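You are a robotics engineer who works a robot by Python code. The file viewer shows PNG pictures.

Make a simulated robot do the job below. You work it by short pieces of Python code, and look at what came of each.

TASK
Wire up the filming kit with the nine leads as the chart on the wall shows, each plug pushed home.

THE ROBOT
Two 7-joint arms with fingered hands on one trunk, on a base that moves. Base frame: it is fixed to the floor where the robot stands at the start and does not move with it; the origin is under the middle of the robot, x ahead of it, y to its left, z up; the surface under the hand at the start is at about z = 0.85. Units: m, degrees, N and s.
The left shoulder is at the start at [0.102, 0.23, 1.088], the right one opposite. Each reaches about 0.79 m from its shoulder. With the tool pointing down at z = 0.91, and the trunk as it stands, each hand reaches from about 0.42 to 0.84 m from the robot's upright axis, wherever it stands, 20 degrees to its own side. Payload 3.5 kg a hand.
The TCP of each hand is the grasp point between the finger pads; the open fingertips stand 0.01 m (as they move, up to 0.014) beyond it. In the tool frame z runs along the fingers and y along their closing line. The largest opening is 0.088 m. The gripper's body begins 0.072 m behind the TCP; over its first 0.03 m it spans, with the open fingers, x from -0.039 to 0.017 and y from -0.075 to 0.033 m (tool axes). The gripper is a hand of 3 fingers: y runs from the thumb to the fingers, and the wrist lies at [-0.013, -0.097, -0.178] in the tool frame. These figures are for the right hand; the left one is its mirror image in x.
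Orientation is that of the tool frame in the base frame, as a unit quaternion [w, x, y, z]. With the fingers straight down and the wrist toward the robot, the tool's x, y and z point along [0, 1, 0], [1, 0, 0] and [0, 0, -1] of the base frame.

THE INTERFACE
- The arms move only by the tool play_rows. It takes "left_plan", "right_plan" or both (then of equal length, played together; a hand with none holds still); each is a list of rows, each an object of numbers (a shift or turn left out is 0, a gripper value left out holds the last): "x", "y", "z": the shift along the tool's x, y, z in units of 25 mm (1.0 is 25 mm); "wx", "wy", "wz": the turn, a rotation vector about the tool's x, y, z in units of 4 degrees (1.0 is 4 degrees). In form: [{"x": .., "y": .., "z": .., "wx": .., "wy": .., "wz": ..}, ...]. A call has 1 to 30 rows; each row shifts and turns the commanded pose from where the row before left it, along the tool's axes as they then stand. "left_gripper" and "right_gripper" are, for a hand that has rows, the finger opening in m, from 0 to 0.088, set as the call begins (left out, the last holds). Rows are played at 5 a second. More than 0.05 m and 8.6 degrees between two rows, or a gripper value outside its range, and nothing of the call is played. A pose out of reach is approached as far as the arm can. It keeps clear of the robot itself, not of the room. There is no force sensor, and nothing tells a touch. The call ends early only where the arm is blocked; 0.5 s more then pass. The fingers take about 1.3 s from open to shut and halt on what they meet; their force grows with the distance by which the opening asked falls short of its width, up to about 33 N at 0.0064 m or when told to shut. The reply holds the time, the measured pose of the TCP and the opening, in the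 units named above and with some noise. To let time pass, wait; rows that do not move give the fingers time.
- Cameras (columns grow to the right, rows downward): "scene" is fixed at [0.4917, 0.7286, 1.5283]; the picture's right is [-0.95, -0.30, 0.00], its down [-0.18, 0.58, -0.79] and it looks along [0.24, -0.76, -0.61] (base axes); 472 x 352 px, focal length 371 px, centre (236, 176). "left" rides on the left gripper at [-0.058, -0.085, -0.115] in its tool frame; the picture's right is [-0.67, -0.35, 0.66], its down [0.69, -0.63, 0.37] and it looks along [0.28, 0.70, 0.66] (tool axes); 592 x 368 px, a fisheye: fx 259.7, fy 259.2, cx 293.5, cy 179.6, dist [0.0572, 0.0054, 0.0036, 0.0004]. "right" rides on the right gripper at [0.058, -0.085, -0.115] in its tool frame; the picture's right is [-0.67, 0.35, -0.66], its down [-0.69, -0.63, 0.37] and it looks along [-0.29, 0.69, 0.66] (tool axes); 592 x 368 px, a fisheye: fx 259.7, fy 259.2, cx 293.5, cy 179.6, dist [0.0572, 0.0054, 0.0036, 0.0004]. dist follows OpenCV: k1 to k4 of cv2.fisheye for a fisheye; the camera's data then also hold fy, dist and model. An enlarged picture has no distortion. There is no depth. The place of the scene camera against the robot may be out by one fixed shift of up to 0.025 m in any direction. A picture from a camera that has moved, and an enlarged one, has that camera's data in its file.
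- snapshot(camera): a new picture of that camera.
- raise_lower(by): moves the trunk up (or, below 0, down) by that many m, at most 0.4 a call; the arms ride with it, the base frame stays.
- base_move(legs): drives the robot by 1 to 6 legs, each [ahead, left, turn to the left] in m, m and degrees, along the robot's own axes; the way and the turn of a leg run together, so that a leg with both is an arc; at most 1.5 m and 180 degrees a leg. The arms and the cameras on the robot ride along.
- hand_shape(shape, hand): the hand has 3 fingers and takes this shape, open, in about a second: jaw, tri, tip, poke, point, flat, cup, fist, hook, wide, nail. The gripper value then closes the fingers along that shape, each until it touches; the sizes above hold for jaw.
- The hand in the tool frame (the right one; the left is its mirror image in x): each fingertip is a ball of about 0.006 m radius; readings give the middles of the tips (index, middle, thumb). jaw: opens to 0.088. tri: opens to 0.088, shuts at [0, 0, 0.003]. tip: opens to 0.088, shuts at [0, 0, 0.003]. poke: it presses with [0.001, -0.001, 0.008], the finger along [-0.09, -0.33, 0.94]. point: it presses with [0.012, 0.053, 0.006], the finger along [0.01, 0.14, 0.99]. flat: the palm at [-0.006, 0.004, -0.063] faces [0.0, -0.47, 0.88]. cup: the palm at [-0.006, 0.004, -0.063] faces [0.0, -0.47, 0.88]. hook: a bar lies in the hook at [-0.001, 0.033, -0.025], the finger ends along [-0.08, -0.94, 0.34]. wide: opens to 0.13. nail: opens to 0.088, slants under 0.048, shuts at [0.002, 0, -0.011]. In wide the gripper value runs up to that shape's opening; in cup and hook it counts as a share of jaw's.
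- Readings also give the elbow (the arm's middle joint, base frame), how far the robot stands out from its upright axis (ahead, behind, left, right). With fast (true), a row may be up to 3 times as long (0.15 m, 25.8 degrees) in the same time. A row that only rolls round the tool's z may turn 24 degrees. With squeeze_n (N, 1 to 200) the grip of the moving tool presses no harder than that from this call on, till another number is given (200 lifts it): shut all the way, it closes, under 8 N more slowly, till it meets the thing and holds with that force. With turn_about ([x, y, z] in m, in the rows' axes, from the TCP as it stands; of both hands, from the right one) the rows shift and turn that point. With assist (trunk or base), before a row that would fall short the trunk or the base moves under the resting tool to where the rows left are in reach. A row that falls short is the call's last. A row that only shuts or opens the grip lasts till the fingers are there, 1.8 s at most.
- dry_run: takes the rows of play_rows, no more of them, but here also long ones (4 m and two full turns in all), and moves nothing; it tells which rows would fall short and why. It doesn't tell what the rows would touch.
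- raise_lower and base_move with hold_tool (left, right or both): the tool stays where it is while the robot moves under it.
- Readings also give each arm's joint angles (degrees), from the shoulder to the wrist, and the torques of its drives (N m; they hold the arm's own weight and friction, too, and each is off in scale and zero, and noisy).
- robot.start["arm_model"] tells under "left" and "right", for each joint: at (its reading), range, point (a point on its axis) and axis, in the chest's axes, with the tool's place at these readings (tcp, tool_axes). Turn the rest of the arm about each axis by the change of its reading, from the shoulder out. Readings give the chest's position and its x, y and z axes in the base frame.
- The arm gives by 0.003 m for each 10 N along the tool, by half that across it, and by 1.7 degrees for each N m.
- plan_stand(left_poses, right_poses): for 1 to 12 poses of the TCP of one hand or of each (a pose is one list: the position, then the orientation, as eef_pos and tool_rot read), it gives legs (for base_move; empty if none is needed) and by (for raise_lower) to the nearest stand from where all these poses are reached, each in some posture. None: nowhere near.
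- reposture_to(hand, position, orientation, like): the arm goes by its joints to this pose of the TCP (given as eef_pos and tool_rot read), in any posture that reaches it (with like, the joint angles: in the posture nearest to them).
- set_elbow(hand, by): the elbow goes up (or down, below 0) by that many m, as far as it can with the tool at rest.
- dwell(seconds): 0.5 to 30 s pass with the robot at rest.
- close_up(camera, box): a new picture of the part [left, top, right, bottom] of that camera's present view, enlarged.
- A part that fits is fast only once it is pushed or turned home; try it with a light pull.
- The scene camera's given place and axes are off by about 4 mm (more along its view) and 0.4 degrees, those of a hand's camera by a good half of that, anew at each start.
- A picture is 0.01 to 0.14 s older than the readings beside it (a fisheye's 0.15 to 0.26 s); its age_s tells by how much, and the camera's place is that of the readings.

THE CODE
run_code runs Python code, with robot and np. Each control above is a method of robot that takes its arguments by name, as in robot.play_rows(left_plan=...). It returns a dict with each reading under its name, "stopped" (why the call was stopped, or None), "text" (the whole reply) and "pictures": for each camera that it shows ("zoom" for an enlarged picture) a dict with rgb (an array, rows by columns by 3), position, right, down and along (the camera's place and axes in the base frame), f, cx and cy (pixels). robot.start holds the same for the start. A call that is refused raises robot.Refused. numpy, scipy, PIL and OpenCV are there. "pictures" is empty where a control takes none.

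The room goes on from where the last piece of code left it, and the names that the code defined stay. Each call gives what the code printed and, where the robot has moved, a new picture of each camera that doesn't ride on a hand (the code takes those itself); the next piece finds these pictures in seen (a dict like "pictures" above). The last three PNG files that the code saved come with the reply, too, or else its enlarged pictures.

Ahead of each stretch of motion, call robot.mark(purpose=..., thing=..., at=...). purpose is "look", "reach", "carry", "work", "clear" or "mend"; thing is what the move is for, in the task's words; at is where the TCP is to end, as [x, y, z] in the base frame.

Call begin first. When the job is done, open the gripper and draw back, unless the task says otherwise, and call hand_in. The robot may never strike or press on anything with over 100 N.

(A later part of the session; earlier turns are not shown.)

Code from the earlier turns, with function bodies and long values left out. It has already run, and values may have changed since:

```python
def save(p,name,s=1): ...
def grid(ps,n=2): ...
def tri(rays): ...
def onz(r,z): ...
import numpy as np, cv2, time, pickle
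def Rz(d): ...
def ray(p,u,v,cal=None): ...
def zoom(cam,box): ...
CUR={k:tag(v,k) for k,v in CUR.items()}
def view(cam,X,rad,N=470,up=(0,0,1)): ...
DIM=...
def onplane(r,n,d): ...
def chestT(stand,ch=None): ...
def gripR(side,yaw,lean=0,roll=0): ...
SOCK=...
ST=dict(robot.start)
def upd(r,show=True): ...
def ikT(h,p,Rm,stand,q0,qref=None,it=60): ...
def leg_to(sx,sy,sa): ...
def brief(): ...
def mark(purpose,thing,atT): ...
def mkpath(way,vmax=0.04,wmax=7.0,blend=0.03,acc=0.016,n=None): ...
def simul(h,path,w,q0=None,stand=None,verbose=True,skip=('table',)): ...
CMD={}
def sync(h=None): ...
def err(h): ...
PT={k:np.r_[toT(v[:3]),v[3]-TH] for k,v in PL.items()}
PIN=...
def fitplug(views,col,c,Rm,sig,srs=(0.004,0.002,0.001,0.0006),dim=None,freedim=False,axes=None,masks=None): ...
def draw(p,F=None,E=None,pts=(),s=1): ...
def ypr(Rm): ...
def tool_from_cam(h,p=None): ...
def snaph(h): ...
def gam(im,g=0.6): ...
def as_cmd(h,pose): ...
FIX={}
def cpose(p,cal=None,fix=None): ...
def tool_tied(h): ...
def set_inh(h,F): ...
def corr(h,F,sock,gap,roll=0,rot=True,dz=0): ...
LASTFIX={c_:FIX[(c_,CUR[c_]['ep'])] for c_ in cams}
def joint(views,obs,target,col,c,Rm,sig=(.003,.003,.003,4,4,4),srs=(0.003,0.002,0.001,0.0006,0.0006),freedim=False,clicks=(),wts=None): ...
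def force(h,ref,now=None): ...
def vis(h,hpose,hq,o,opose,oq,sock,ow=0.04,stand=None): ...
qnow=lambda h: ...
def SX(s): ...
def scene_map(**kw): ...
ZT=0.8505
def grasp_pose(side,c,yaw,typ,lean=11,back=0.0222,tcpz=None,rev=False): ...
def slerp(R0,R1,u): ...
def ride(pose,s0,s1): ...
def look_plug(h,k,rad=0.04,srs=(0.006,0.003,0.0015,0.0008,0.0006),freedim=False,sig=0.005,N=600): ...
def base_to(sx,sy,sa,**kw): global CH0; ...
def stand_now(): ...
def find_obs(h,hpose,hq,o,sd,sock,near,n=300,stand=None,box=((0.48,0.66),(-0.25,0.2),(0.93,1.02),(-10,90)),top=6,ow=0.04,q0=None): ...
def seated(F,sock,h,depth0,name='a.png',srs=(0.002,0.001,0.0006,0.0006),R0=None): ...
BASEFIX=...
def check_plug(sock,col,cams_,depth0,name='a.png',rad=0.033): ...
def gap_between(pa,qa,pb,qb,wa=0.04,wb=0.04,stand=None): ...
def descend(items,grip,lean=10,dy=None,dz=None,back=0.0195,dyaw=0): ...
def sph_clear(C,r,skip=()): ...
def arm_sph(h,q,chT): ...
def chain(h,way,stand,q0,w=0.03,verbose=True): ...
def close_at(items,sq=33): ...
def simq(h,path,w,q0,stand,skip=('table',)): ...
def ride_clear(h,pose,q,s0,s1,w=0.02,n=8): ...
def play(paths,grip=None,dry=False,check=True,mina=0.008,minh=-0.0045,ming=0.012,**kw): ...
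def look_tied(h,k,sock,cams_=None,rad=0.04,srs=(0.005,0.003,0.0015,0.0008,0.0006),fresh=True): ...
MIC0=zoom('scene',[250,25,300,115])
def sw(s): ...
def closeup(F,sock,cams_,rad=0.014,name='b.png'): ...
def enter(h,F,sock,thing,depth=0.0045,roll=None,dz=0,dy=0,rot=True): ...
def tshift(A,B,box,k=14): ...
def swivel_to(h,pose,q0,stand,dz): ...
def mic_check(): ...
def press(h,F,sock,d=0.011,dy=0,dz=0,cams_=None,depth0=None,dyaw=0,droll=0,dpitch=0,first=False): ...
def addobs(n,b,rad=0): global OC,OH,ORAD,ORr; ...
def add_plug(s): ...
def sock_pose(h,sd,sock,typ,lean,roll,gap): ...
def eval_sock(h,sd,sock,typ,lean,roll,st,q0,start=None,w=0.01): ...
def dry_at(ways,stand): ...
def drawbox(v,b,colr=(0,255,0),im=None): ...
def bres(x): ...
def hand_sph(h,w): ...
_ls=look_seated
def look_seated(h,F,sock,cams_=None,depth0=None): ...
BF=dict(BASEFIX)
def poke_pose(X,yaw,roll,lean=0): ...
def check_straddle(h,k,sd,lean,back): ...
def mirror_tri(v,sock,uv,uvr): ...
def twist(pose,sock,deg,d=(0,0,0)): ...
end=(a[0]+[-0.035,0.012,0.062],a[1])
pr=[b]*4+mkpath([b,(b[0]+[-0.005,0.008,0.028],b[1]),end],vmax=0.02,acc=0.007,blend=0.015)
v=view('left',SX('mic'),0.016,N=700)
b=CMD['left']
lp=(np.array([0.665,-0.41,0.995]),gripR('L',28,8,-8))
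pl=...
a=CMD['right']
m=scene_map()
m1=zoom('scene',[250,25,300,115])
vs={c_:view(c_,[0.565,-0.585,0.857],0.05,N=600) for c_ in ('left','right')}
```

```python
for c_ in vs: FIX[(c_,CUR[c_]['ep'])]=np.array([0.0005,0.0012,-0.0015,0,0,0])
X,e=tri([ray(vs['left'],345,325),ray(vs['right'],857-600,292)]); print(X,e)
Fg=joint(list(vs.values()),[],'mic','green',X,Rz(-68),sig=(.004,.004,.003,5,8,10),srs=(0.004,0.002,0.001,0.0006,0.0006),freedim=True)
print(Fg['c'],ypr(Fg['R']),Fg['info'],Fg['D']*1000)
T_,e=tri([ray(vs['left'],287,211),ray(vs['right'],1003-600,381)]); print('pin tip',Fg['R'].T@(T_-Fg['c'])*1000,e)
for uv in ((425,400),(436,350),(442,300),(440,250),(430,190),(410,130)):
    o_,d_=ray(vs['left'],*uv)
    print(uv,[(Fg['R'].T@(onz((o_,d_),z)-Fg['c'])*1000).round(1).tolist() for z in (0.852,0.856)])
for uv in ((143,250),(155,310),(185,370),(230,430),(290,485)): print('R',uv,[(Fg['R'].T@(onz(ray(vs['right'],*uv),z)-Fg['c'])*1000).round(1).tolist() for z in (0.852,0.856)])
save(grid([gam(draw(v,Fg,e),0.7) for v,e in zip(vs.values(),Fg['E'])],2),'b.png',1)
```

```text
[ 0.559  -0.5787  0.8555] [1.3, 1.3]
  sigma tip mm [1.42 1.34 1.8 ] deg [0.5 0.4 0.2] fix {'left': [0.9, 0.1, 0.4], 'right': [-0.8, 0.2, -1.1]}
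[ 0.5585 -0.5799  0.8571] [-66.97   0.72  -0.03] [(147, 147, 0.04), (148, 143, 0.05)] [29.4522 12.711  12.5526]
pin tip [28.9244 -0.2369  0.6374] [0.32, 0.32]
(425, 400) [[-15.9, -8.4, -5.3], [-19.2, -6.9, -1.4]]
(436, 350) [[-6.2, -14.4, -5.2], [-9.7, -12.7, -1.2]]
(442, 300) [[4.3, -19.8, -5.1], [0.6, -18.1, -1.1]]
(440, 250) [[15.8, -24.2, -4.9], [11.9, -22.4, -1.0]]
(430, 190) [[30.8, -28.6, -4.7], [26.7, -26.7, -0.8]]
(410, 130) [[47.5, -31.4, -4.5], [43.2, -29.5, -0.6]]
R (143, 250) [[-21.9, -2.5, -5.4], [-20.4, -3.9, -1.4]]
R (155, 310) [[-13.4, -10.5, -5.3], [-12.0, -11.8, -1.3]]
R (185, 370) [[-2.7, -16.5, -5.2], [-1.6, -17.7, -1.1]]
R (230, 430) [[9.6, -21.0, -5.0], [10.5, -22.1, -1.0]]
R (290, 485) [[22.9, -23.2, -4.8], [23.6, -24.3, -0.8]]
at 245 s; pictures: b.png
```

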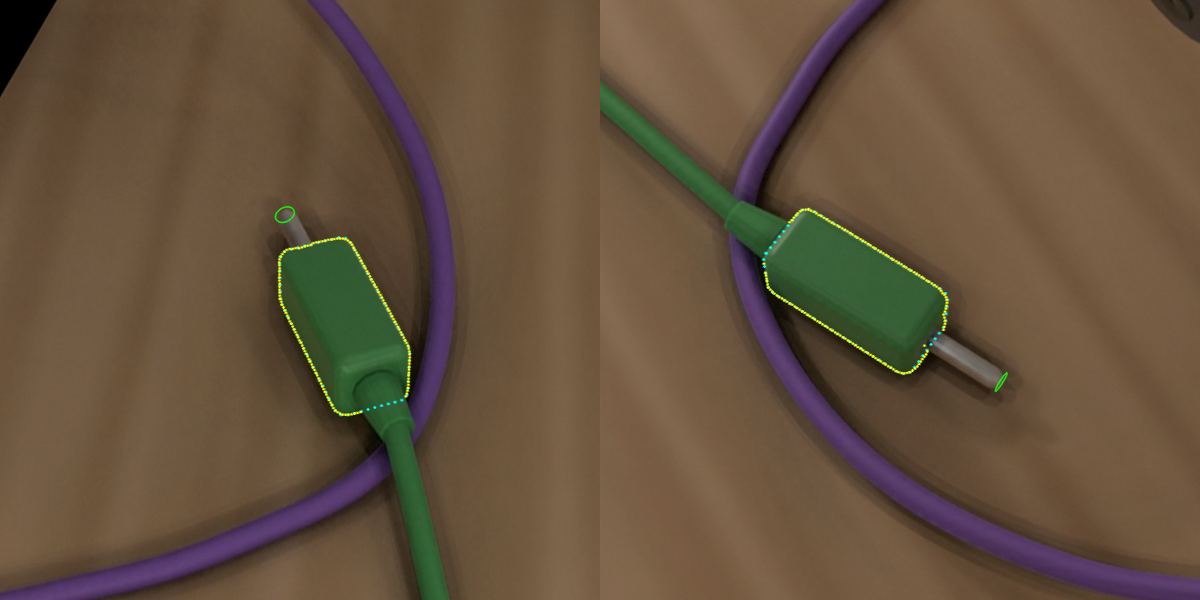

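```python
import inspect
print(stand_now(),brief() if True else '')
m=scene_map(); save(m,'a.png',1)
save(CUR['scene']['rgb'],'b.png',2.5)
print(DIM,PIN,{k:np.round(v,3) for k,v in PT.items()},SOCK)
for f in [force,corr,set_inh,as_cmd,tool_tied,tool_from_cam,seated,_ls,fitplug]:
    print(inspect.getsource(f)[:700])
```

```text
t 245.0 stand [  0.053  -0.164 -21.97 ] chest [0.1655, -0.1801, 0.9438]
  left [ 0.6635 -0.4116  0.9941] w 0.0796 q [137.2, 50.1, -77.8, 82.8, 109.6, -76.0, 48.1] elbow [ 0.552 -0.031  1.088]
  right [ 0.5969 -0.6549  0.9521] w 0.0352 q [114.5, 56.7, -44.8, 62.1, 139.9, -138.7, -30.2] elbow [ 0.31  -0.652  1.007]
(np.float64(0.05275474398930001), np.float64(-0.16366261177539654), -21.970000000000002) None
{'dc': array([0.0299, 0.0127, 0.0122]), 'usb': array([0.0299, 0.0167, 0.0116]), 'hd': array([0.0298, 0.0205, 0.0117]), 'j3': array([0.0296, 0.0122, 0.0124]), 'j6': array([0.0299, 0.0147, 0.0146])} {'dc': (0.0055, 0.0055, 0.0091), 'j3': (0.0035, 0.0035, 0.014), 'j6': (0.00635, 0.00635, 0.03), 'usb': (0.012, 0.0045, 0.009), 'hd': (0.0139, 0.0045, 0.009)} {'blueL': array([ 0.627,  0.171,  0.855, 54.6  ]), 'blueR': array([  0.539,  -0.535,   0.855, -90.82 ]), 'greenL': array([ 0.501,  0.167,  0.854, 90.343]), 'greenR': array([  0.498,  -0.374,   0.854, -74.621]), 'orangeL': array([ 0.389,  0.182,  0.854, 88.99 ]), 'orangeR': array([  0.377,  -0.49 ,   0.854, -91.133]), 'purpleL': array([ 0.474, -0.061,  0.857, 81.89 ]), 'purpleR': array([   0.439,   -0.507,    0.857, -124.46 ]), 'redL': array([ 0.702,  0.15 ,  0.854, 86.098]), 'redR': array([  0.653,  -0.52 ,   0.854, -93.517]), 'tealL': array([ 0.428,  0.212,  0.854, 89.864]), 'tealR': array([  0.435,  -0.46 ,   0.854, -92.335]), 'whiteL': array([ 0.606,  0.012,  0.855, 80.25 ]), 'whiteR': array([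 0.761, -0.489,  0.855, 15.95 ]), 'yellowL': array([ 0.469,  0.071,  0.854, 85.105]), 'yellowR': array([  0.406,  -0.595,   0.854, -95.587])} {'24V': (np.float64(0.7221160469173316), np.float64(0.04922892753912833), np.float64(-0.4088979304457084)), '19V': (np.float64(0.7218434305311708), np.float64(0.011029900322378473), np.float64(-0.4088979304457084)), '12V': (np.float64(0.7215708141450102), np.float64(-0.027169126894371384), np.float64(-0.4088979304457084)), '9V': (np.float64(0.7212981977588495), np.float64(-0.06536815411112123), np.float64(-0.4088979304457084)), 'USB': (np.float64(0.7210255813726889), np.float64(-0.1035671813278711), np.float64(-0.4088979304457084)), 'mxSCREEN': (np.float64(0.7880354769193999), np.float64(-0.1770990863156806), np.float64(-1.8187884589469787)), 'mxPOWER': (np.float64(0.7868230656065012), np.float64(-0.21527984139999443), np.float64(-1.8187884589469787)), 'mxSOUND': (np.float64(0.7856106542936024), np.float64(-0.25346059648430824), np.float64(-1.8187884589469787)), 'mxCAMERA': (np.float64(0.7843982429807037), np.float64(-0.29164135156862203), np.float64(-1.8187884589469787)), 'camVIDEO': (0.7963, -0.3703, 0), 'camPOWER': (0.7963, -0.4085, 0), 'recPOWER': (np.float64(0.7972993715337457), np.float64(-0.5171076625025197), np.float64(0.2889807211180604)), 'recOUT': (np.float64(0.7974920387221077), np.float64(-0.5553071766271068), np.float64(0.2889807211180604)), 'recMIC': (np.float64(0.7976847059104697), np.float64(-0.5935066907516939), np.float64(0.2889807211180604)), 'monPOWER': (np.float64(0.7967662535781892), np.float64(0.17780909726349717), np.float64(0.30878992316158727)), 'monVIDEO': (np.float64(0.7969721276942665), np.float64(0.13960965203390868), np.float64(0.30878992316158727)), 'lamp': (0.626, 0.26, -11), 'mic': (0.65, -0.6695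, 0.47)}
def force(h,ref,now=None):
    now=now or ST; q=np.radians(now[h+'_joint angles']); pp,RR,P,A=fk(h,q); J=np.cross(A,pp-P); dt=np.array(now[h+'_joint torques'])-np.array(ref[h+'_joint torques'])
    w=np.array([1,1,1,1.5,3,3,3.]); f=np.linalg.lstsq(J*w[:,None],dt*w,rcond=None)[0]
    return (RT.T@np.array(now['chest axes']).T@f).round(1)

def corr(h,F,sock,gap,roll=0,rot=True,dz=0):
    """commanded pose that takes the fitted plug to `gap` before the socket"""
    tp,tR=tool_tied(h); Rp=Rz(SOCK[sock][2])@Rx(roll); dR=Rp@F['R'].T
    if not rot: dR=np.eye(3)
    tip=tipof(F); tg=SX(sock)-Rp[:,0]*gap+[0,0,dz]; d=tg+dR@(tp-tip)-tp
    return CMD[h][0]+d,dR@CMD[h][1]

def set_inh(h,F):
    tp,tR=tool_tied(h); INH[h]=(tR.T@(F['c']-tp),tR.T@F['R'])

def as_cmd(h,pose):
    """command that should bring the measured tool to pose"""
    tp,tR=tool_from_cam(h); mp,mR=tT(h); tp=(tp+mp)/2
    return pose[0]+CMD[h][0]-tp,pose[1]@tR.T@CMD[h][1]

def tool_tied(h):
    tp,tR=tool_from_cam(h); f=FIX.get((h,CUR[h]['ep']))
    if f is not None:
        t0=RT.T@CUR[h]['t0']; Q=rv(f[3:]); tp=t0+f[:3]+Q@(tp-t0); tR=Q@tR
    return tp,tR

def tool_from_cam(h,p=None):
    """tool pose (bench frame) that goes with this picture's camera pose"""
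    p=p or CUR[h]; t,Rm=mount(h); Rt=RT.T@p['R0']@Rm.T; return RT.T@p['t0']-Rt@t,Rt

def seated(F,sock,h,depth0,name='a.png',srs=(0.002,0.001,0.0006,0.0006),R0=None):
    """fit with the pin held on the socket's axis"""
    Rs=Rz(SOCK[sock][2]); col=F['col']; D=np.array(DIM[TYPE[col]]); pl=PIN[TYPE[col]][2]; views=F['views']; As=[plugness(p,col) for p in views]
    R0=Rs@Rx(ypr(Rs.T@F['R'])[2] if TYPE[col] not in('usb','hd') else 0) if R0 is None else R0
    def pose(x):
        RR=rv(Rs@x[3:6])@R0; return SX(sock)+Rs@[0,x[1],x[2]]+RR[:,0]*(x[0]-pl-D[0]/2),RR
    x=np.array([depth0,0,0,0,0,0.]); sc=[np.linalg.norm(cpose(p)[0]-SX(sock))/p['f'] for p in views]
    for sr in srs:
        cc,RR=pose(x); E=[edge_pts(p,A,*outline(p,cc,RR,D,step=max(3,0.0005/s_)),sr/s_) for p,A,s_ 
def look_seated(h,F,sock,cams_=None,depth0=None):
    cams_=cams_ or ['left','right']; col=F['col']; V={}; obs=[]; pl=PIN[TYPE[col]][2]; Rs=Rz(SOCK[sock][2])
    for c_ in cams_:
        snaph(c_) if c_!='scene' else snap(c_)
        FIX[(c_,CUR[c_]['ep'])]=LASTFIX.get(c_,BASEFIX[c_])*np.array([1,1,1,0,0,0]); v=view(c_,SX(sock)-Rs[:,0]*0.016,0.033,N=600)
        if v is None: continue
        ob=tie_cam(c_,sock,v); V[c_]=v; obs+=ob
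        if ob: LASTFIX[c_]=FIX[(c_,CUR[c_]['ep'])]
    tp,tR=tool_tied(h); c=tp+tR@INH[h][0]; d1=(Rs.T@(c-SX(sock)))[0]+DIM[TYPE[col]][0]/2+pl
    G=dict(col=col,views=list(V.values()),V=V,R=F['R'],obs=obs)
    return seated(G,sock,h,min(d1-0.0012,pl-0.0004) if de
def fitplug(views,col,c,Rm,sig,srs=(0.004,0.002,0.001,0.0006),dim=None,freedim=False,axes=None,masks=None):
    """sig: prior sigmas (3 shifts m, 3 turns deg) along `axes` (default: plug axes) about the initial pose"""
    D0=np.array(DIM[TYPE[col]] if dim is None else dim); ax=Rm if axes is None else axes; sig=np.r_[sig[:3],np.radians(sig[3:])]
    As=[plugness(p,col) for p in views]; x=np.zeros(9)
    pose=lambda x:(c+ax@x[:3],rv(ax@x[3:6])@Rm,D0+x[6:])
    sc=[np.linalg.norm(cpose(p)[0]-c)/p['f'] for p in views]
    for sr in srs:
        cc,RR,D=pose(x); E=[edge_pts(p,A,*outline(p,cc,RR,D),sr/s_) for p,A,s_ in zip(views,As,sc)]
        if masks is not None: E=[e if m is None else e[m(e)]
at 245 s; pictures: a.png, b.png
```

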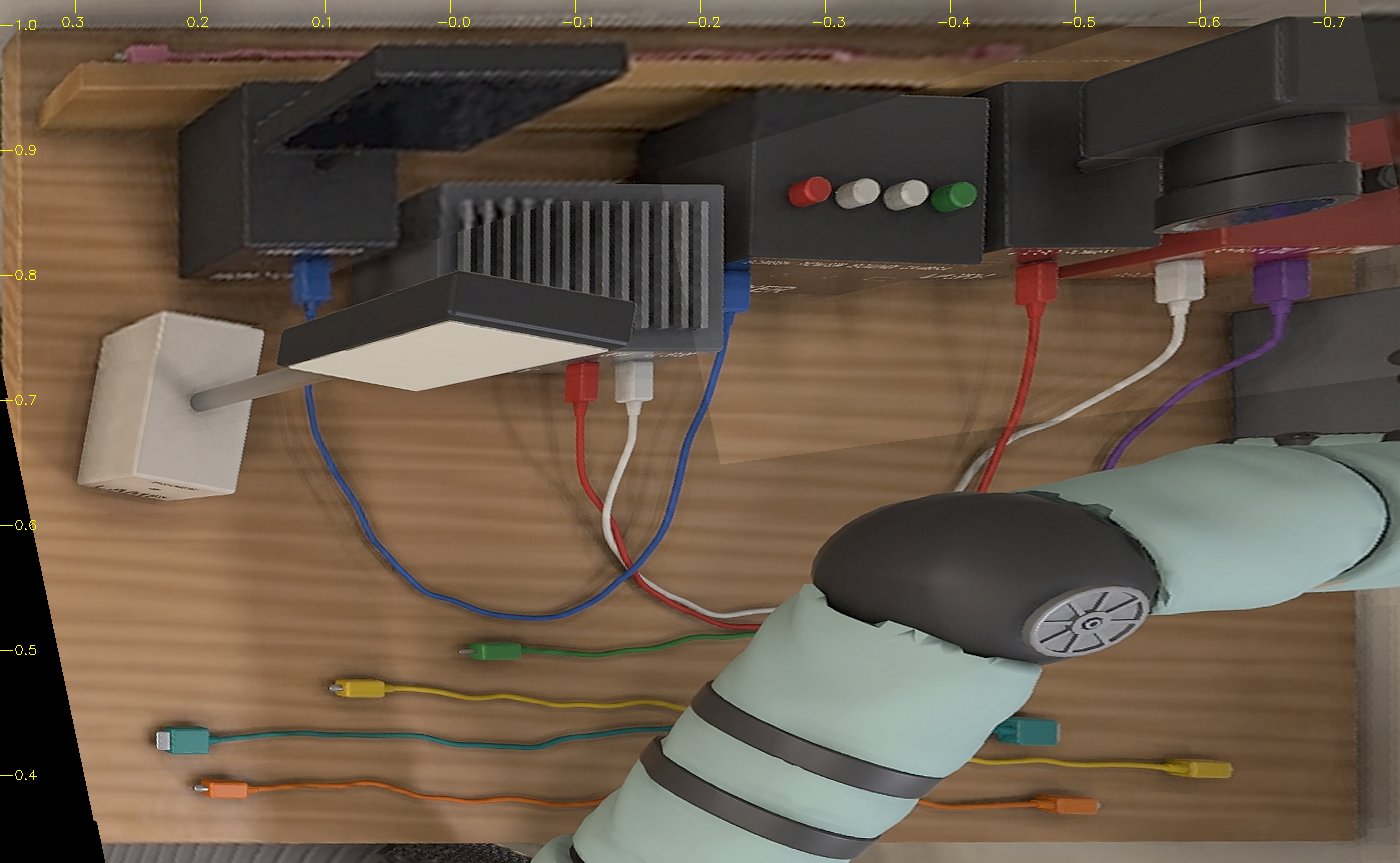

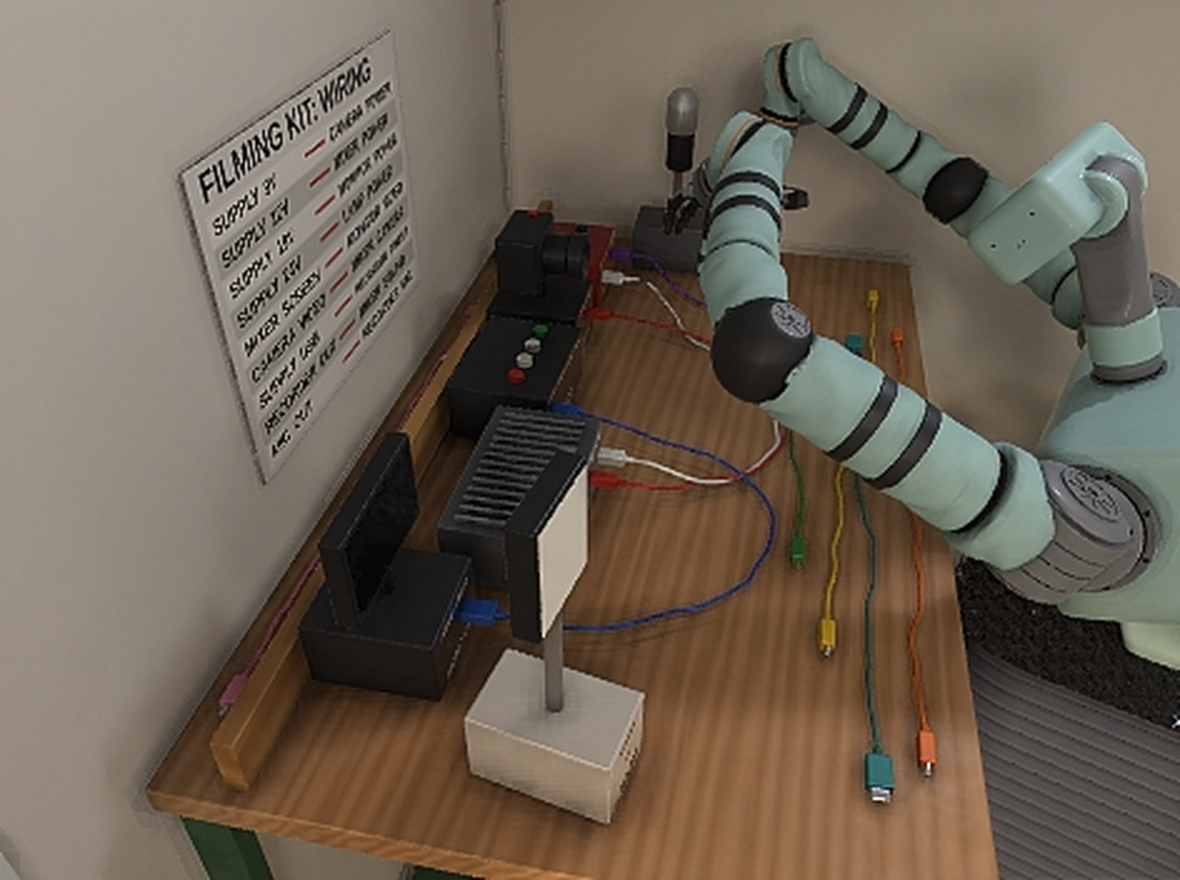

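```python
DIM['j3']=np.array([.0299,.0127,.0124])
PT['greenR']=np.array([.5585,-.580,.8557,-67]); PT['greenL']=np.array([.498,-.035,.8557,90])
snaph('left');snaph('right')
for h in('left','right'): FIX[(h,CUR[h]['ep'])]=BASEFIX[h].copy()
save(np.vstack([gam(CUR['left']['rgb'],0.7),gam(CUR['right']['rgb'],0.7)]),'a.png',1.6)
ims=[]
for h in ('left','right'):
    v=view(h,PT['greenR'][:3],0.09,N=700)
    if v is not None: ims.append(gam(v['rgb'],0.7))
save(grid(ims,len(ims)),'b.png',1)
print(BASEFIX,LASTFIX)
```

```text
{'scene': array([-0.0003, -0.0012,  0.0009,  0.    ,  0.    ,  0.    ]), 'left': array([ 0.0014,  0.0012, -0.0012,  0.    ,  0.    ,  0.    ]), 'right': array([ 0.0004,  0.003 , -0.0015,  0.    ,  0.    ,  0.    ])} {'scene': array([-0.0005,  0.    ,  0.0003,  0.    ,  0.    ,  0.    ]), 'left': array([-0.0001,  0.0011, -0.0011,  0.0004,  0.0001,  0.0001]), 'right': array([-0.0019,  0.0017, -0.002 ,  0.0001,  0.0006,  0.0003])}
at 245 s; pictures: a.png, b.png
```

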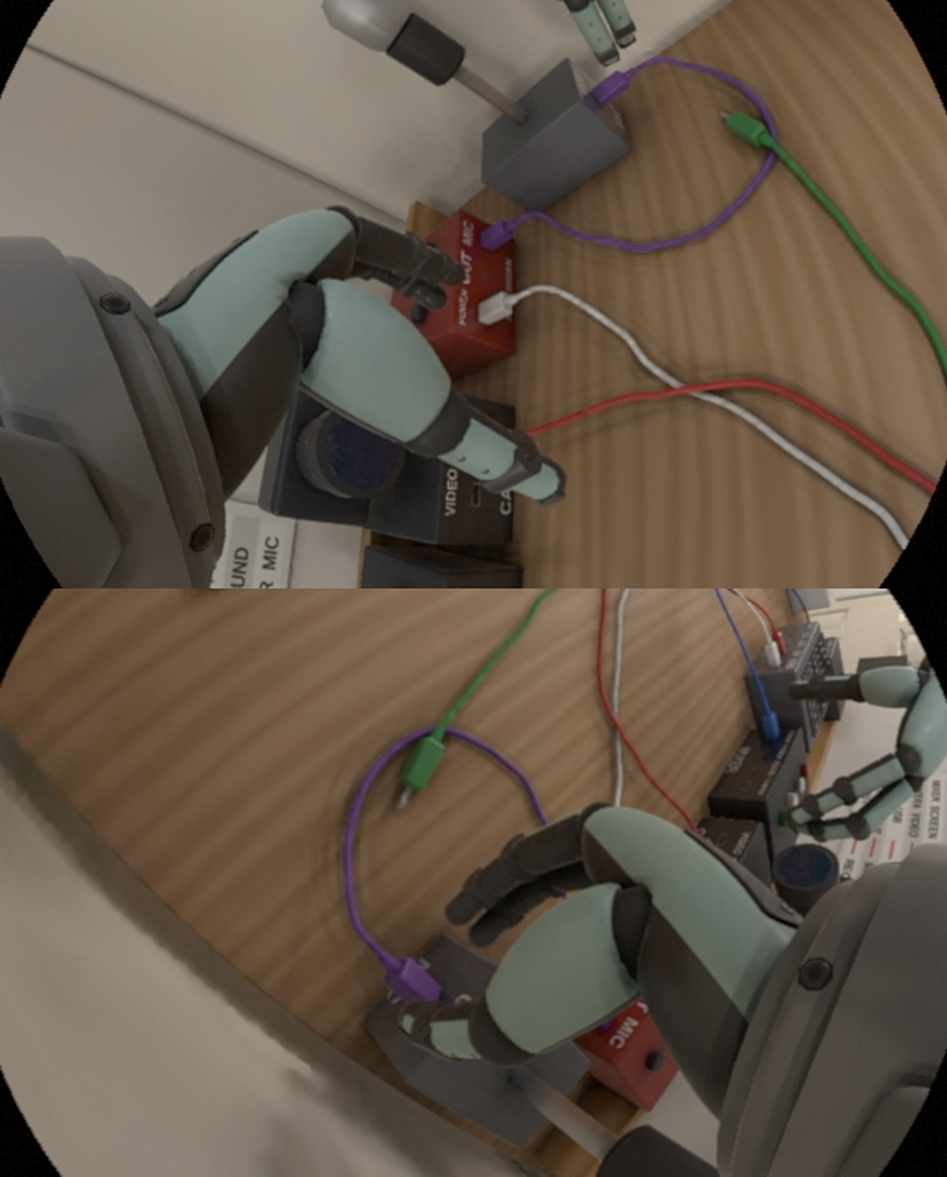

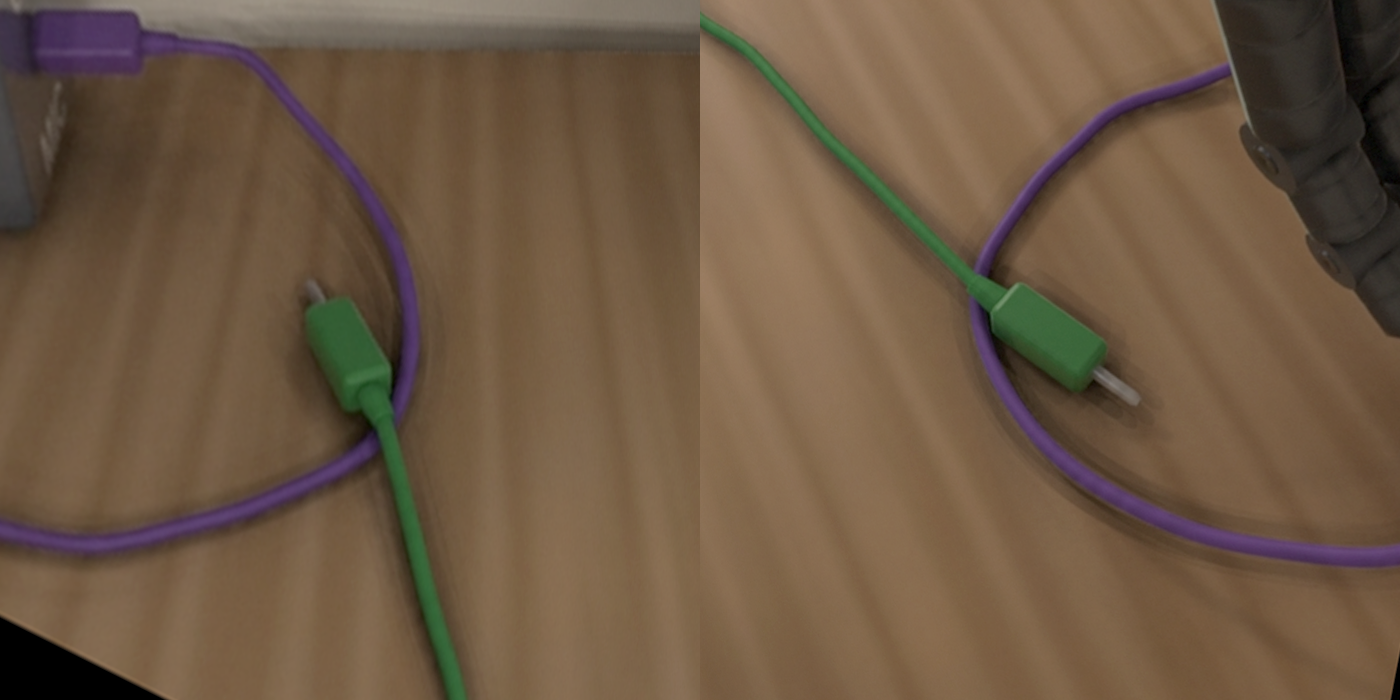

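```python
s0=stand_now(); qR=qnow('right'); qL=qnow('left')
g,gR=grasp_pose('R',PT['greenR'],-67,'j3',10,0.0195); hov=(g+[0,0,0.058],gR)
for s1 in [(0.0,-0.06,-15),(0.03,-0.05,-5),(0.06,-0.05,5),(0.05,-0.03,0),(0.04,-0.06,0),(0.055,-0.06,-5)]:
    print('==',s1,'ride R',ride_clear('right',CMD['right'],qR,s0,s1,0.035),'L',ride_clear('left',CMD['left'],qL,s0,s1,0.08))
    pr=ride(CMD['right'],s0,s1); print(pr[0].round(3),ride(CMD['left'],s0,s1)[0].round(3))
    o=simq('right',mkpath([pr,hov,(g,gR)]),0.03,qR,s1); print(o[1:5],np.degrees(o[0]).round(0),o[5].round(3))
    for roll in (0,15): eval_sock('right','R','mxSOUND','j3',10,roll,s1,o[0],start=hov)
```

```text
== (0.0, -0.06, -15) ride R ((0.0427, 'micB', 12), (0.0348, 'wallR', 6)) L ((0.0948, 'camL', 12), (0.0593, 'table', 0))
[ 0.597 -0.481  0.954] [ 0.638 -0.23   0.995]
((0.0766, 'micB', 15, 13), (0.0816, 'wallR', 6, 14), np.float64(0.00019811703431086628), np.float64(24.830873350072686)) [ 80.  81. -32.  86. 113. -85.   7.] [ 0.189 -0.608  0.945]
rR mxSOUND lean 10 roll 0 (0.0, -0.06, -15) face 0.0047 hand (0.0337, 'p_mxSCREEN', 3) arm (0.0833, 'camL2', 15) e 0.0796 mg 0 [ 125.   17.   22.    2.   61. -104.  -57.] [ 0.39 -0.35  1.03]
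rR mxSOUND lean 10 roll 15 (0.0, -0.06, -15) face 0.0047 hand (0.0217, 'p_mxSCREEN', 3) arm (0.1021, 'camL2', 15) e 0.0876 mg 0 [ 129.   14.    9.    2.   59. -105.  -55.] [ 0.38 -0.32  1.04]
== (0.03, -0.05, -5) ride R ((0.0427, 'micB', 12), (0.0348, 'wallR', 6)) L ((0.0672, 'supply', 0), (0.0593, 'table', 0))
[ 0.691 -0.361  0.954] [ 0.687 -0.107  0.995]
((0.0766, 'micB', 15, 14), (0.0772, 'table', 3, 2), np.float64(0.0001432149746810786), np.float64(24.509587586985333)) [ 58. 116. -37.  95. 136. -56. -14.] [ 0.174 -0.572  1.05 ]
rR mxSOUND lean 10 roll 0 (0.03, -0.05, -5) face 0.0047 hand (0.0337, 'p_mxSCREEN', 3) arm (0.0374, 'camL2', 15) e 0.0045 mg 14 [ 119.   32.  -36.   16.  128. -115.  -46.] [ 0.46 -0.33  1.  ]
rR mxSOUND lean 10 roll 15 (0.03, -0.05, -5) face 0.0047 hand (0.0217, 'p_mxSCREEN', 3) arm (0.0635, 'table', 3) e 0.008 mg 9 [ 124.   27.  -41.   11.  118. -117.  -45.] [ 0.46 -0.29  1.02]
== (0.06, -0.05, 5) ride R ((0.0215, 'mixer', 12), (0.0348, 'wallR', 6)) L ((0.0649, 'supply', 24), (0.0593, 'table', 0))
[ 0.765 -0.241  0.954] [0.717 0.008 0.995]
((0.0234, 'mixer', 12, 0), (0.0575, 'table', 2, 4), np.float64(0.00019278239269198007), np.float64(5.643559395832454)) [ 74. 139. -72. 102. 155. -47. -38.] [ 0.191 -0.515  1.101]
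rR mxSOUND lean 10 roll 0 (0.06, -0.05, 5) face 0.0047 hand (0.0337, 'p_mxSCREEN', 3) arm (0.0361, 'table', 2) e 0.0002 mg 24 [  96.   63.  -34.   64.  139. -111.  -25.] [ 0.49 -0.42  0.95]
rR mxSOUND lean 10 roll 15 (0.06, -0.05, 5) face 0.0047 hand (0.0217, 'p_mxSCREEN', 3) arm (0.0362, 'table', 2) e 0.0 mg 30 [ 100.   56.  -31.   64.  131. -128.  -13.] [ 0.51 -0.39  0.95]
== (0.05, -0.03, 0) ride R ((0.0427, 'micB', 12), (0.0348, 'wallR', 6)) L ((0.0663, 'supply', 0), (0.0593, 'table', 0))
[ 0.736 -0.282  0.954] [ 0.71  -0.029  0.995]
((0.0458, 'mixer', 12, 0), (0.066, 'table', 2, 2), np.float64(0.00017603301213125843), np.float64(9.07062792210558)) [ 66. 130. -59.  96. 153. -49. -34.] [ 0.188 -0.52   1.089]
rR mxSOUND lean 10 roll 0 (0.05, -0.03, 0) face 0.0047 hand (0.0337, 'p_mxSCREEN', 3) arm (0.0373, 'camL2', 15) e 0.0 mg 27 [ 103.   52.  -34.   50.  136. -116.  -30.] [ 0.48 -0.39  0.96]
rR mxSOUND lean 10 roll 15 (0.05, -0.03, 0) face 0.0047 hand (0.0217, 'p_mxSCREEN', 3) arm (0.0455, 'table', 2) e 0.0 mg 33 [ 107.   47.  -35.   50.  127. -127.  -22.] [ 0.49 -0.36  0.96]
== (0.04, -0.06, 0) ride R ((0.0427, 'micB', 12), (0.0348, 'wallR', 6)) L ((0.0663, 'supply', 0), (0.0593, 'table', 0))
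[ 0.726 -0.312  0.954] [ 0.7   -0.059  0.995]
((0.0541, 'mixer', 12, 0), (0.0681, 'table', 3, 4), np.float64(0.00016245872958973022), np.float64(15.304806384307172)) [ 65. 129. -55. 101. 146. -47. -26.] [ 0.181 -0.551  1.088]
rR mxSOUND lean 10 roll 0 (0.04, -0.06, 0) face 0.0047 hand (0.0337, 'p_mxSCREEN', 3) arm (0.0373, 'camL2', 15) e 0.0 mg 30 [ 105.   48.  -34.   47.  132. -114.  -30.] [ 0.48 -0.39  0.96]
rR mxSOUND lean 10 roll 15 (0.04, -0.06, 0) face 0.0047 hand (0.0217, 'p_mxSCREEN', 3) arm (0.0482, 'table', 3) e 0.0 mg 37 [ 109.   42.  -35.   45.  123. -125.  -23.] [ 0.49 -0.36  0.97]
== (0.055, -0.06, -5) ride R ((0.0417, 'micB', 12), (0.0348, 'wallR', 6)) L ((0.0668, 'supply', 24), (0.0593, 'table', 0))
[ 0.716 -0.371  0.954] [ 0.712 -0.117  0.995]
((0.0666, 'camL', 24, 0), (0.0706, 'table', 3, 3), np.float64(0.00015066782384825668), np.float64(22.103780351150828)) [ 62. 123. -45. 102. 139. -50. -18.] [ 0.176 -0.571  1.074]
rR mxSOUND lean 10 roll 0 (0.055, -0.06, -5) face 0.0047 hand (0.0337, 'p_mxSCREEN', 3) arm (0.0373, 'camL2', 15) e 0.0 mg 32 [ 108.   41.  -35.   45.  131. -114.  -30.] [ 0.48 -0.39  0.96]
rR mxSOUND lean 10 roll 15 (0.055, -0.06, -5) face 0.0047 hand (0.0217, 'p_mxSCREEN', 3) arm (0.0522, 'table', 3) e 0.0 mg 37 [ 113.   36.  -38.   42.  123. -122.  -25.] [ 0.49 -0.36  0.98]
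at 245 s; pictures: none, as the robot has not moved
```

```python
a=sock_pose('right','R','mxSOUND','j3',10,5,0.008); b=sock_pose('right','R','mxSOUND','j3',10,5,-0.02)
for s1 in [(0.055,-0.06,-10),(0.06,-0.08,-12),(0.06,-0.06,-14),(0.05,-0.06,-8),(0.06,-0.1,-15),(0.06,-0.04,-12)]:
    pr=ride(CMD['right'],s0,s1)
    o=simq('right',mkpath([pr,hov,(g,gR)]),0.03,qR,s1); print('==',s1,o[1:5],np.degrees(o[0]).round(0),o[5].round(3))
    eval_sock('right','R','mxSOUND','j3',10,5,s1,o[0],start=hov)
    print(dry_at({'right':[hov,(g,gR),hov,(a[0]+[-0.04,0,0.04],a[1]),a,b]},s1))
```

```text
== (0.055, -0.06, -10) ((0.0766, 'micB', 15, 14), (0.0787, 'table', 4, 4), np.float64(0.0001220795942625001), np.float64(24.520327536224748)) [ 60. 109. -31. 100. 127. -62.  -4.] [ 0.173 -0.602  1.024]
rR mxSOUND lean 10 roll 5 (0.055, -0.06, -10) face 0.0047 hand (0.0295, 'p_mxSCREEN', 3) arm (0.0481, 'camL2', 15) e 0.0004 mg 23 [ 119.   28.  -39.   25.  126. -114.  -39.] [ 0.47 -0.35  1.  ]
['right hand would fall short: row 23 (row 23: the arm is stretched; short by 0.005 m and 0.0 degrees; the last pose is in reach with the trunk moved by -0.05 m; with assist the robot looks for a place from which the rows are in rea']
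== (0.06, -0.08, -12) ((0.0766, 'micB', 15, 13), (0.0588, 'wallR', 6, 14), np.float64(0.0001243694585669742), np.float64(24.54760942034937)) [ 64. 104. -29. 104. 121. -67.   5.] [ 0.177 -0.631  1.005]
rR mxSOUND lean 10 roll 5 (0.06, -0.08, -12) face 0.0047 hand (0.0295, 'p_mxSCREEN', 3) arm (0.0481, 'camL2', 15) e 0.0035 mg 16 [ 122.   22.  -40.   18.  125. -112.  -42.] [ 0.47 -0.35  1.01]
['right hand would fall short: row 23 (row 23: the arm is stretched; short by 0.008 m and 0.0 degrees; the last pose is in reach with the trunk moved by -0.05 m; with assist the robot looks for a place from which the rows are in rea']
== (0.06, -0.06, -14) ((0.0766, 'micB', 15, 13), (0.0717, 'wallR', 6, 14), np.float64(0.00011280857065504402), np.float64(24.587173387714746)) [ 67.  98. -28.  99. 120. -73.   4.] [ 0.179 -0.618  0.984]
rR mxSOUND lean 10 roll 5 (0.06, -0.06, -14) face 0.0047 hand (0.0295, 'p_mxSCREEN', 3) arm (0.0525, 'camL2', 15) e 0.0136 mg 0 [ 128.   16.  -38.    2.  123. -112.  -52.] [ 0.45 -0.3   1.03]
['right hand would fall short: row 22 (row 22: the arm is stretched; short by 0.02 m and 0.0 degrees; no clear posture reaches the last pose from here; it does with the base 0.1 m ahead and 0.0 to the left; it does with the tool tur']
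== (0.05, -0.06, -8) ((0.0756, 'p_camPOWER', 12, 0), (0.0767, 'table', 3, 2), np.float64(0.00013091860612009438), np.float64(24.501027354582376)) [ 59. 114. -34. 100. 131. -57.  -8.] [ 0.173 -0.592  1.042]
rR mxSOUND lean 10 roll 5 (0.05, -0.06, -8) face 0.0047 hand (0.0295, 'p_mxSCREEN', 3) arm (0.0481, 'camL2', 15) e 0.0002 mg 28 [ 116.   31.  -38.   30.  126. -115.  -36.] [ 0.47 -0.36  0.99]
ok
== (0.06, -0.1, -15) ((0.0766, 'micB', 15, 13), (0.0301, 'wallR', 6, 14), np.float64(0.000126890027023826), np.float64(24.587844309917394)) [ 72.  94. -30. 105. 115. -76.  15.] [ 0.187 -0.66   0.976]
rR mxSOUND lean 10 roll 5 (0.06, -0.1, -15) face 0.0047 hand (0.0295, 'p_mxSCREEN', 3) arm (0.0538, 'camL2', 15) e 0.0182 mg 15 [ 123.   16.  -35.   19.  119. -110.  -40.] [ 0.45 -0.36  1.  ]
['right hand would fall short: row 20, 21, 22 (row 20: the arm would meet the other arm; short by 0.017 m and 3.0 degrees; no clear posture reaches the last pose from here; it does with the base 0.071 m ahead and 0.071 to the left; ']
== (0.06, -0.04, -12) ((0.0766, 'micB', 15, 13), (0.0805, 'table', 4, 4), np.float64(0.0001276209947922674), np.float64(24.555868272851285)) [ 61. 104. -28.  96. 126. -68.  -4.] [ 0.175 -0.592  1.004]
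rR mxSOUND lean 10 roll 5 (0.06, -0.04, -12) face 0.0047 hand (0.0295, 'p_mxSCREEN', 3) arm (0.0481, 'camL2', 15) e 0.0049 mg 11 [ 123.   24.  -40.   13.  127. -115.  -46.] [ 0.46 -0.32  1.01]
['right hand would fall short: row 23 (row 23: the arm is stretched; short by 0.01 m and 0.0 degrees; the last pose is in reach with the trunk moved by -0.05 m; with assist the robot looks for a place from which the rows are in reac']
at 245 s; pictures: scene
```

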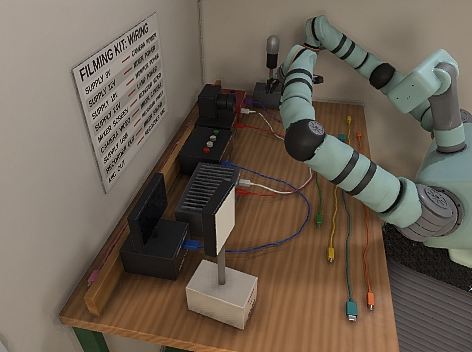

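```python
S1=(0.055,-0.06,-6.5)
pr=ride(CMD['right'],s0,S1); pl_=ride(CMD['left'],s0,S1); print(pr[0],pl_[0],ypr(pl_[1]))
o=simq('right',mkpath([pr,hov,(g,gR)]),0.03,qR,S1); print(o[1:5],np.degrees(o[0]).round(0))
a,qa=eval_sock('right','R','mxSOUND','j3',10,5,S1,o[0],start=hov)
print(dry_at({'right':[hov,(g,gR),hov,(a[0]+[-0.04,0,0.04],a[1]),a,b]},S1))
out=find_obs('right',a,qa,'left','L','mxSOUND',pl_[0],n=700,stand=S1,box=((0.55,0.72),(-0.2,0.0),(0.93,1.02),(-10,70)),q0=qL,ow=0.08)
```

```text
[ 0.7079 -0.3881  0.9543] [ 0.7108 -0.1341  0.995 ] [ 44.59  -7.92 171.92]
((0.0709, 'p_camPOWER', 12, 0), (0.0726, 'table', 3, 3), np.float64(0.00014152330613416674), np.float64(24.454697715305503)) [ 60. 120. -40. 101. 136. -52. -14.]
rR mxSOUND lean 10 roll 5 (0.055, -0.06, -6.5) face 0.0047 hand (0.0295, 'p_mxSCREEN', 3) arm (0.048, 'camL2', 15) e 0.0 mg 34 [ 112.   36.  -37.   40.  127. -116.  -31.] [ 0.48 -0.38  0.97]
ok
0.0051 [ 0.617 -0.157  0.978] 69 {'scene': [0.0139, 0.0078], 'other': [0.0097, 0.0093], 'px': [313.0, 108.0], 'dist': np.float64(0.34), 'graze': 55, 'elev': 34}
0.0051 [ 0.63  -0.157  0.942] 56 {'scene': [0.0139, 0.0078], 'other': [0.0084, 0.0065], 'px': [278.0, 124.0], 'dist': np.float64(0.32), 'graze': 58, 'elev': 29}
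0.005 [ 0.623 -0.174  0.952] 55 {'scene': [0.0139, 0.0078], 'other': [0.0049, 0.0061], 'px': [277.0, 141.0], 'dist': np.float64(0.33), 'graze': 58, 'elev': 30}
0.005 [ 0.61  -0.167  1.008] 62 {'scene': [0.0139, 0.0078], 'other': [0.0066, 0.01], 'px': [314.0, 136.0], 'dist': np.float64(0.37), 'graze': 52, 'elev': 37}
0.005 [ 0.607 -0.177  1.001] 52 {'scene': [0.0139, 0.0078], 'other': [0.0047, 0.0057], 'px': [295.0, 161.0], 'dist': np.float64(0.37), 'graze': 53, 'elev': 36}
0.005 [ 0.611 -0.181  0.969] 33 {'scene': [0.0139, 0.0078], 'other': [0.0046, 0.0049], 'px': [262.0, 201.0], 'dist': np.float64(0.35), 'graze': 54, 'elev': 31}
at 245 s; pictures: scene
```

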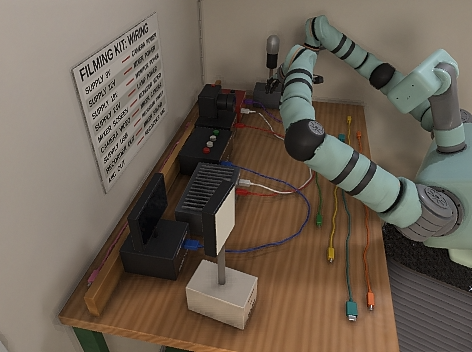

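```python
q=qR.copy()
for u in np.linspace(0,1,9):
    s=np.array(s0)*(1-u)+np.array(S1)*u; q,e=ikT('right',*CMD['right'],s,q); C,r,P=arm_sph('right',q,chestT(s))
    print(round(u,2),sph_clear(C,r),round(e,4),np.degrees(q).round(0),P[3].round(3))
o=simq('right',mkpath([CMD['right'],hov,(g,gR)]),0.03,q,S1); print(o[1:5],np.degrees(o[0]).round(0),o[5])
print('ride R',ride_clear('right',CMD['right'],qR,s0,S1,0.035),'L',ride_clear('left',CMD['left'],qL,s0,S1,0.08))
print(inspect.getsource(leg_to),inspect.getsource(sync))
```

```text
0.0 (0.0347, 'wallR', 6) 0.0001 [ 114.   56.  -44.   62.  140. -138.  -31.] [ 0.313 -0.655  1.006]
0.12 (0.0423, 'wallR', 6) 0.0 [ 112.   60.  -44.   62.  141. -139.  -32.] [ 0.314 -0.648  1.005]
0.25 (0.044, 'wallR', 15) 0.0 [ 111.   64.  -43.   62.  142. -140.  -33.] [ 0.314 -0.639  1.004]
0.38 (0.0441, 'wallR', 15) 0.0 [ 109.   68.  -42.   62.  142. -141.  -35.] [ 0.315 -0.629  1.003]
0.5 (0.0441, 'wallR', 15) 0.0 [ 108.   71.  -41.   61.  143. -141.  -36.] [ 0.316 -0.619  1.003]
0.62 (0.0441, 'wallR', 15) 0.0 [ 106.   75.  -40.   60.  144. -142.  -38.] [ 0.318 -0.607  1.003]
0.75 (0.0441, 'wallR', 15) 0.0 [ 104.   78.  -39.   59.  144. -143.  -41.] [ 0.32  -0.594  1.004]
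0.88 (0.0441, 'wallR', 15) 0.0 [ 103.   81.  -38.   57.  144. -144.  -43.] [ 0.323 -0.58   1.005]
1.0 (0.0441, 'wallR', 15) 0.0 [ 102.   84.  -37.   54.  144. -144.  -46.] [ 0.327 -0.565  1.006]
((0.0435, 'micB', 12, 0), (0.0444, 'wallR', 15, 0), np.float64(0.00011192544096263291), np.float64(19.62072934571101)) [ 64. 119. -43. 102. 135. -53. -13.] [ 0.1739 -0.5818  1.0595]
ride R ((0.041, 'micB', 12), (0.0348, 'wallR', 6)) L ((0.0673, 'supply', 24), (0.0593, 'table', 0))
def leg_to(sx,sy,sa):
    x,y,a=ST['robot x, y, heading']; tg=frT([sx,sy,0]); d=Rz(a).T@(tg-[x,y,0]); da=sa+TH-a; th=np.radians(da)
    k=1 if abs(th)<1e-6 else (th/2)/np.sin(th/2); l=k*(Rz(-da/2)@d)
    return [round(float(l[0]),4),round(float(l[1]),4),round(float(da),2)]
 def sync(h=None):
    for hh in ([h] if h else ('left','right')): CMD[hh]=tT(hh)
at 245 s; pictures: none, as the robot has not moved
```

```python
mark('reach','green lead, right plug',g)
r=base_to(*S1,hold_tool='right'); brief(); print(r['text'][-600:])
```

```text
stand [ 0.052 -0.064 -5.87 ] stopped None
t 248.5 stand [ 0.052 -0.064 -5.87 ] chest [0.1575, -0.0536, 0.9421]
  left [ 0.708  -0.1332  0.9959] w 0.082 q [137.1, 50.1, -77.8, 82.7, 109.6, -76.0, 48.0] elbow [0.496 0.201 1.09 ]
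  right [ 0.6019 -0.6482  0.952 ] w 0.0352 q [103.8, 84.4, -39.9, 55.2, 145.2, -143.6, -45.3] elbow [ 0.326 -0.564  1.007]
ot: [0.135, -0.056, 0.956, -0.253]
right_width: 0.0352
right_shape: jaw
right_fingertips: [[0.0052, 0.0232, 0.0032], [-0.0089, 0.023, 0.0037], [0.0002, -0.0231, 0.0015]]
right_joint angles: [103.8, 84.4, -39.9, 55.2, 145.2, -143.6, -45.3]
right_joint torques: [9.77, 4.37, 4.02, 0.85, 0.04, 0.12, -0.01]
right_elbow: [0.3823, -0.5273, 1.0068]
trunk travel left (down, up): [-0.047, 0.407]
robot x, y, heading: [0.0562, -0.0541, -0.0]
stands out: [0.72, 0.258, 0.366, 0.587]
chest position: [0.1575, -0.0536, 0.9421]
chest axes: [[0.9052, 0.0, -0.425], [0.0006, 1.0, 0.0012], [0.425, -0.0013, 0.9052]]
at 248 s; pictures: scene
```

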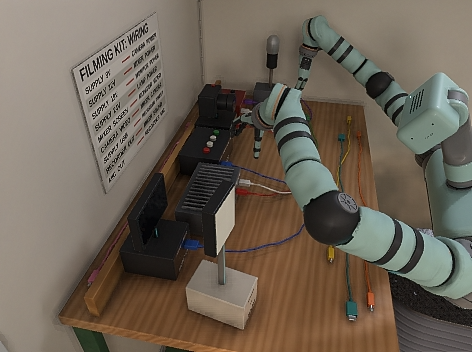

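```python
obsL=(np.array([0.63,-0.15,0.952]),gripR('L',52,10))
pR=mkpath([CMD['right'],(hov[0]+[0.01,-0.02,0.025],slerp(CMD['right'][1],hov[1],0.7)),hov]); pL=mkpath([CMD['left'],obsL],n=len(pR))
qg=simul('right',pR,0.03); ql=simul('left',pL,0.08)
print(vis('right',a,qa,'left',obsL,ql,'mxSOUND',0.08))
mark('reach','green lead, right plug',g)
r=play({'right':pR,'left':pL},{'right':0.026}); brief()
F,img=look_plug('right','greenR'); save(img,'a.png',1.4)
```

```text
right 13 rows; hand (0.0366, 'micB', 12, 0) arm (0.0496, 'wallR', 15, 0) ikerr 0.0002 margin (20, 5, 0) q [ 73. 118. -41.  98. 138. -68.  -6.] elbow [ 0.176 -0.586  1.057]
left 13 rows; hand (0.0539, 'supply', 12, 7) arm (0.0855, 'table', 1, 0) ikerr 0.0001 margin (26, 1, 12) q [144.  46. -86.  95. 112. -84.  73.] elbow [0.49  0.177 1.117]
{'scene': [0.0139, 0.0078], 'other': [0.0054, 0.0065], 'px': [281.0, 130.0], 'dist': np.float64(0.33), 'graze': 56, 'elev': 30}
t 252.0 stand [ 0.052 -0.064 -5.87 ] chest [0.1571, -0.0531, 0.9436]
  left [ 0.6311 -0.1505  0.9516] w 0.082 q [143.8, 47.0, -85.4, 95.8, 112.2, -85.0, 73.2] elbow [0.487 0.18  1.115]
  right [ 0.5573 -0.5746  0.9198] w 0.027 q [74.2, 118.7, -40.5, 97.9, 137.7, -69.0, -4.3] elbow [ 0.17  -0.583  1.056]
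greenR [ 0.5584 -0.581   0.8557] [-68.04  -0.    -0.  ] [(147, 140, 0.09)] [29.9 12.7 12.4]
at 252 s; pictures: scene, a.png
```

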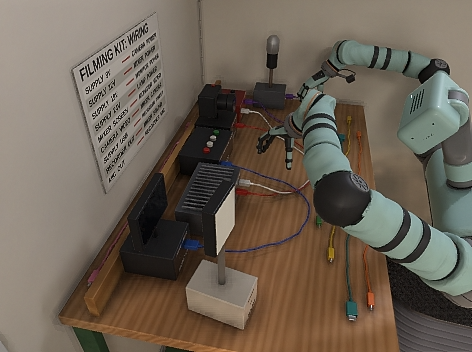

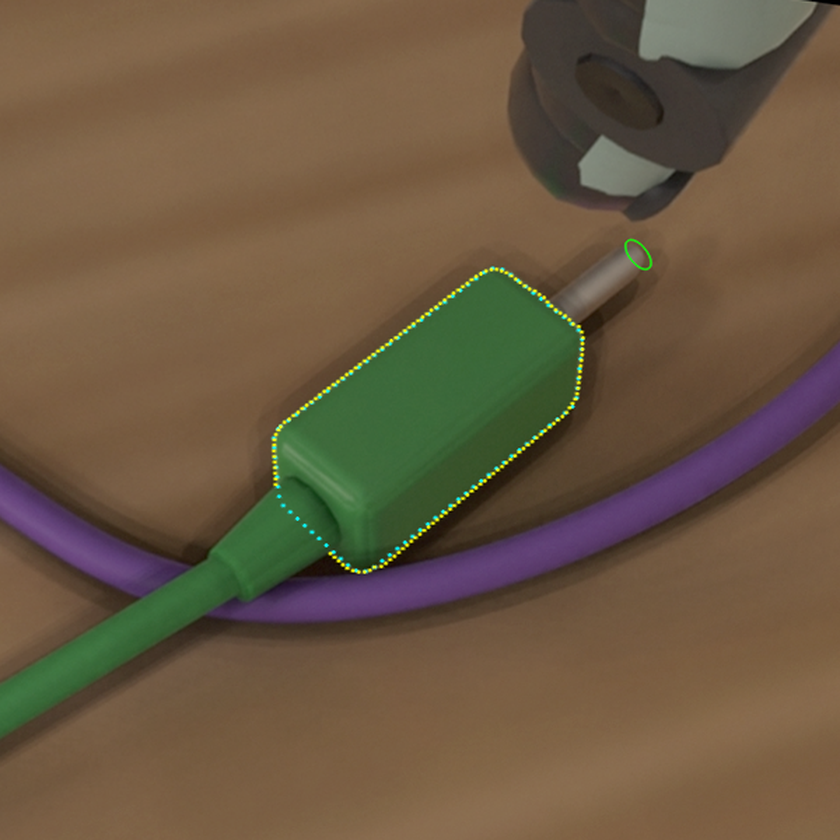

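```python
v=F['views'][0]
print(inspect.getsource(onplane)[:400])
pts=np.array([(300,602),(400,589),(500,560),(600,520),(700,470),(800,405)])/1.4
for uv in pts:
    t,Rc=cpose(v); d=Rc@np.array([(uv[0]-v['cx'])/v['f'],(uv[1]-v['cy'])/v['f'],1]); X=t+d*(ZT+0.0012-t[2])/d[2]
    print(((X-F['c'])@F['R']*1000).round(1))
```

```text
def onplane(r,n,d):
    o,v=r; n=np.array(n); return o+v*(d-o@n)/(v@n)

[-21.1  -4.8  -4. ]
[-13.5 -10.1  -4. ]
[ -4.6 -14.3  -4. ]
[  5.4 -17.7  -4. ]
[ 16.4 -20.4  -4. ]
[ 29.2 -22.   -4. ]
at 252 s; pictures: none, as the robot has not moved
```

```python
descend({'right':(F,'R')},{'right':0.026},lean=10,dy={'right':0.0092},dz={'right':0.007},back=0.0055)
F1,img=check_straddle('right','greenR','R',10,0.0195); save(img,'a.png',1.4); print(ST['right_fingertips'])
```

```text
right d [ 0.0137 -0.0113 -0.0515]
DRY ok
{'right': ([0.5698, -0.5866, 0.8689], [-0.9, -0.3, 1.1])}
greenR [ 0.5577 -0.5808  0.8557] [-67.94   0.     0.  ] [(111, 104, 0.05)] [29.9 12.7 12.4]
[(107, 103, 0.04)] [ 0.5581 -0.581   0.8552] nominal [-4.2 -3.   5.4] in tool [11.2 -9.7 12.2] [-179.62  -10.32 -179.89] [ 0.5705 -0.5855  0.8692]
tips in plug frame [[4.4, 29.2, 9.8], [18.1, 29.3, 12.3], [9.4, -9.7, 11.6]]
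[[0.0049, 0.0195, 0.0035], [-0.0092, 0.0188, 0.0022], [0.0001, -0.0198, 0.0018]]
at 254 s; pictures: scene, a.png
```

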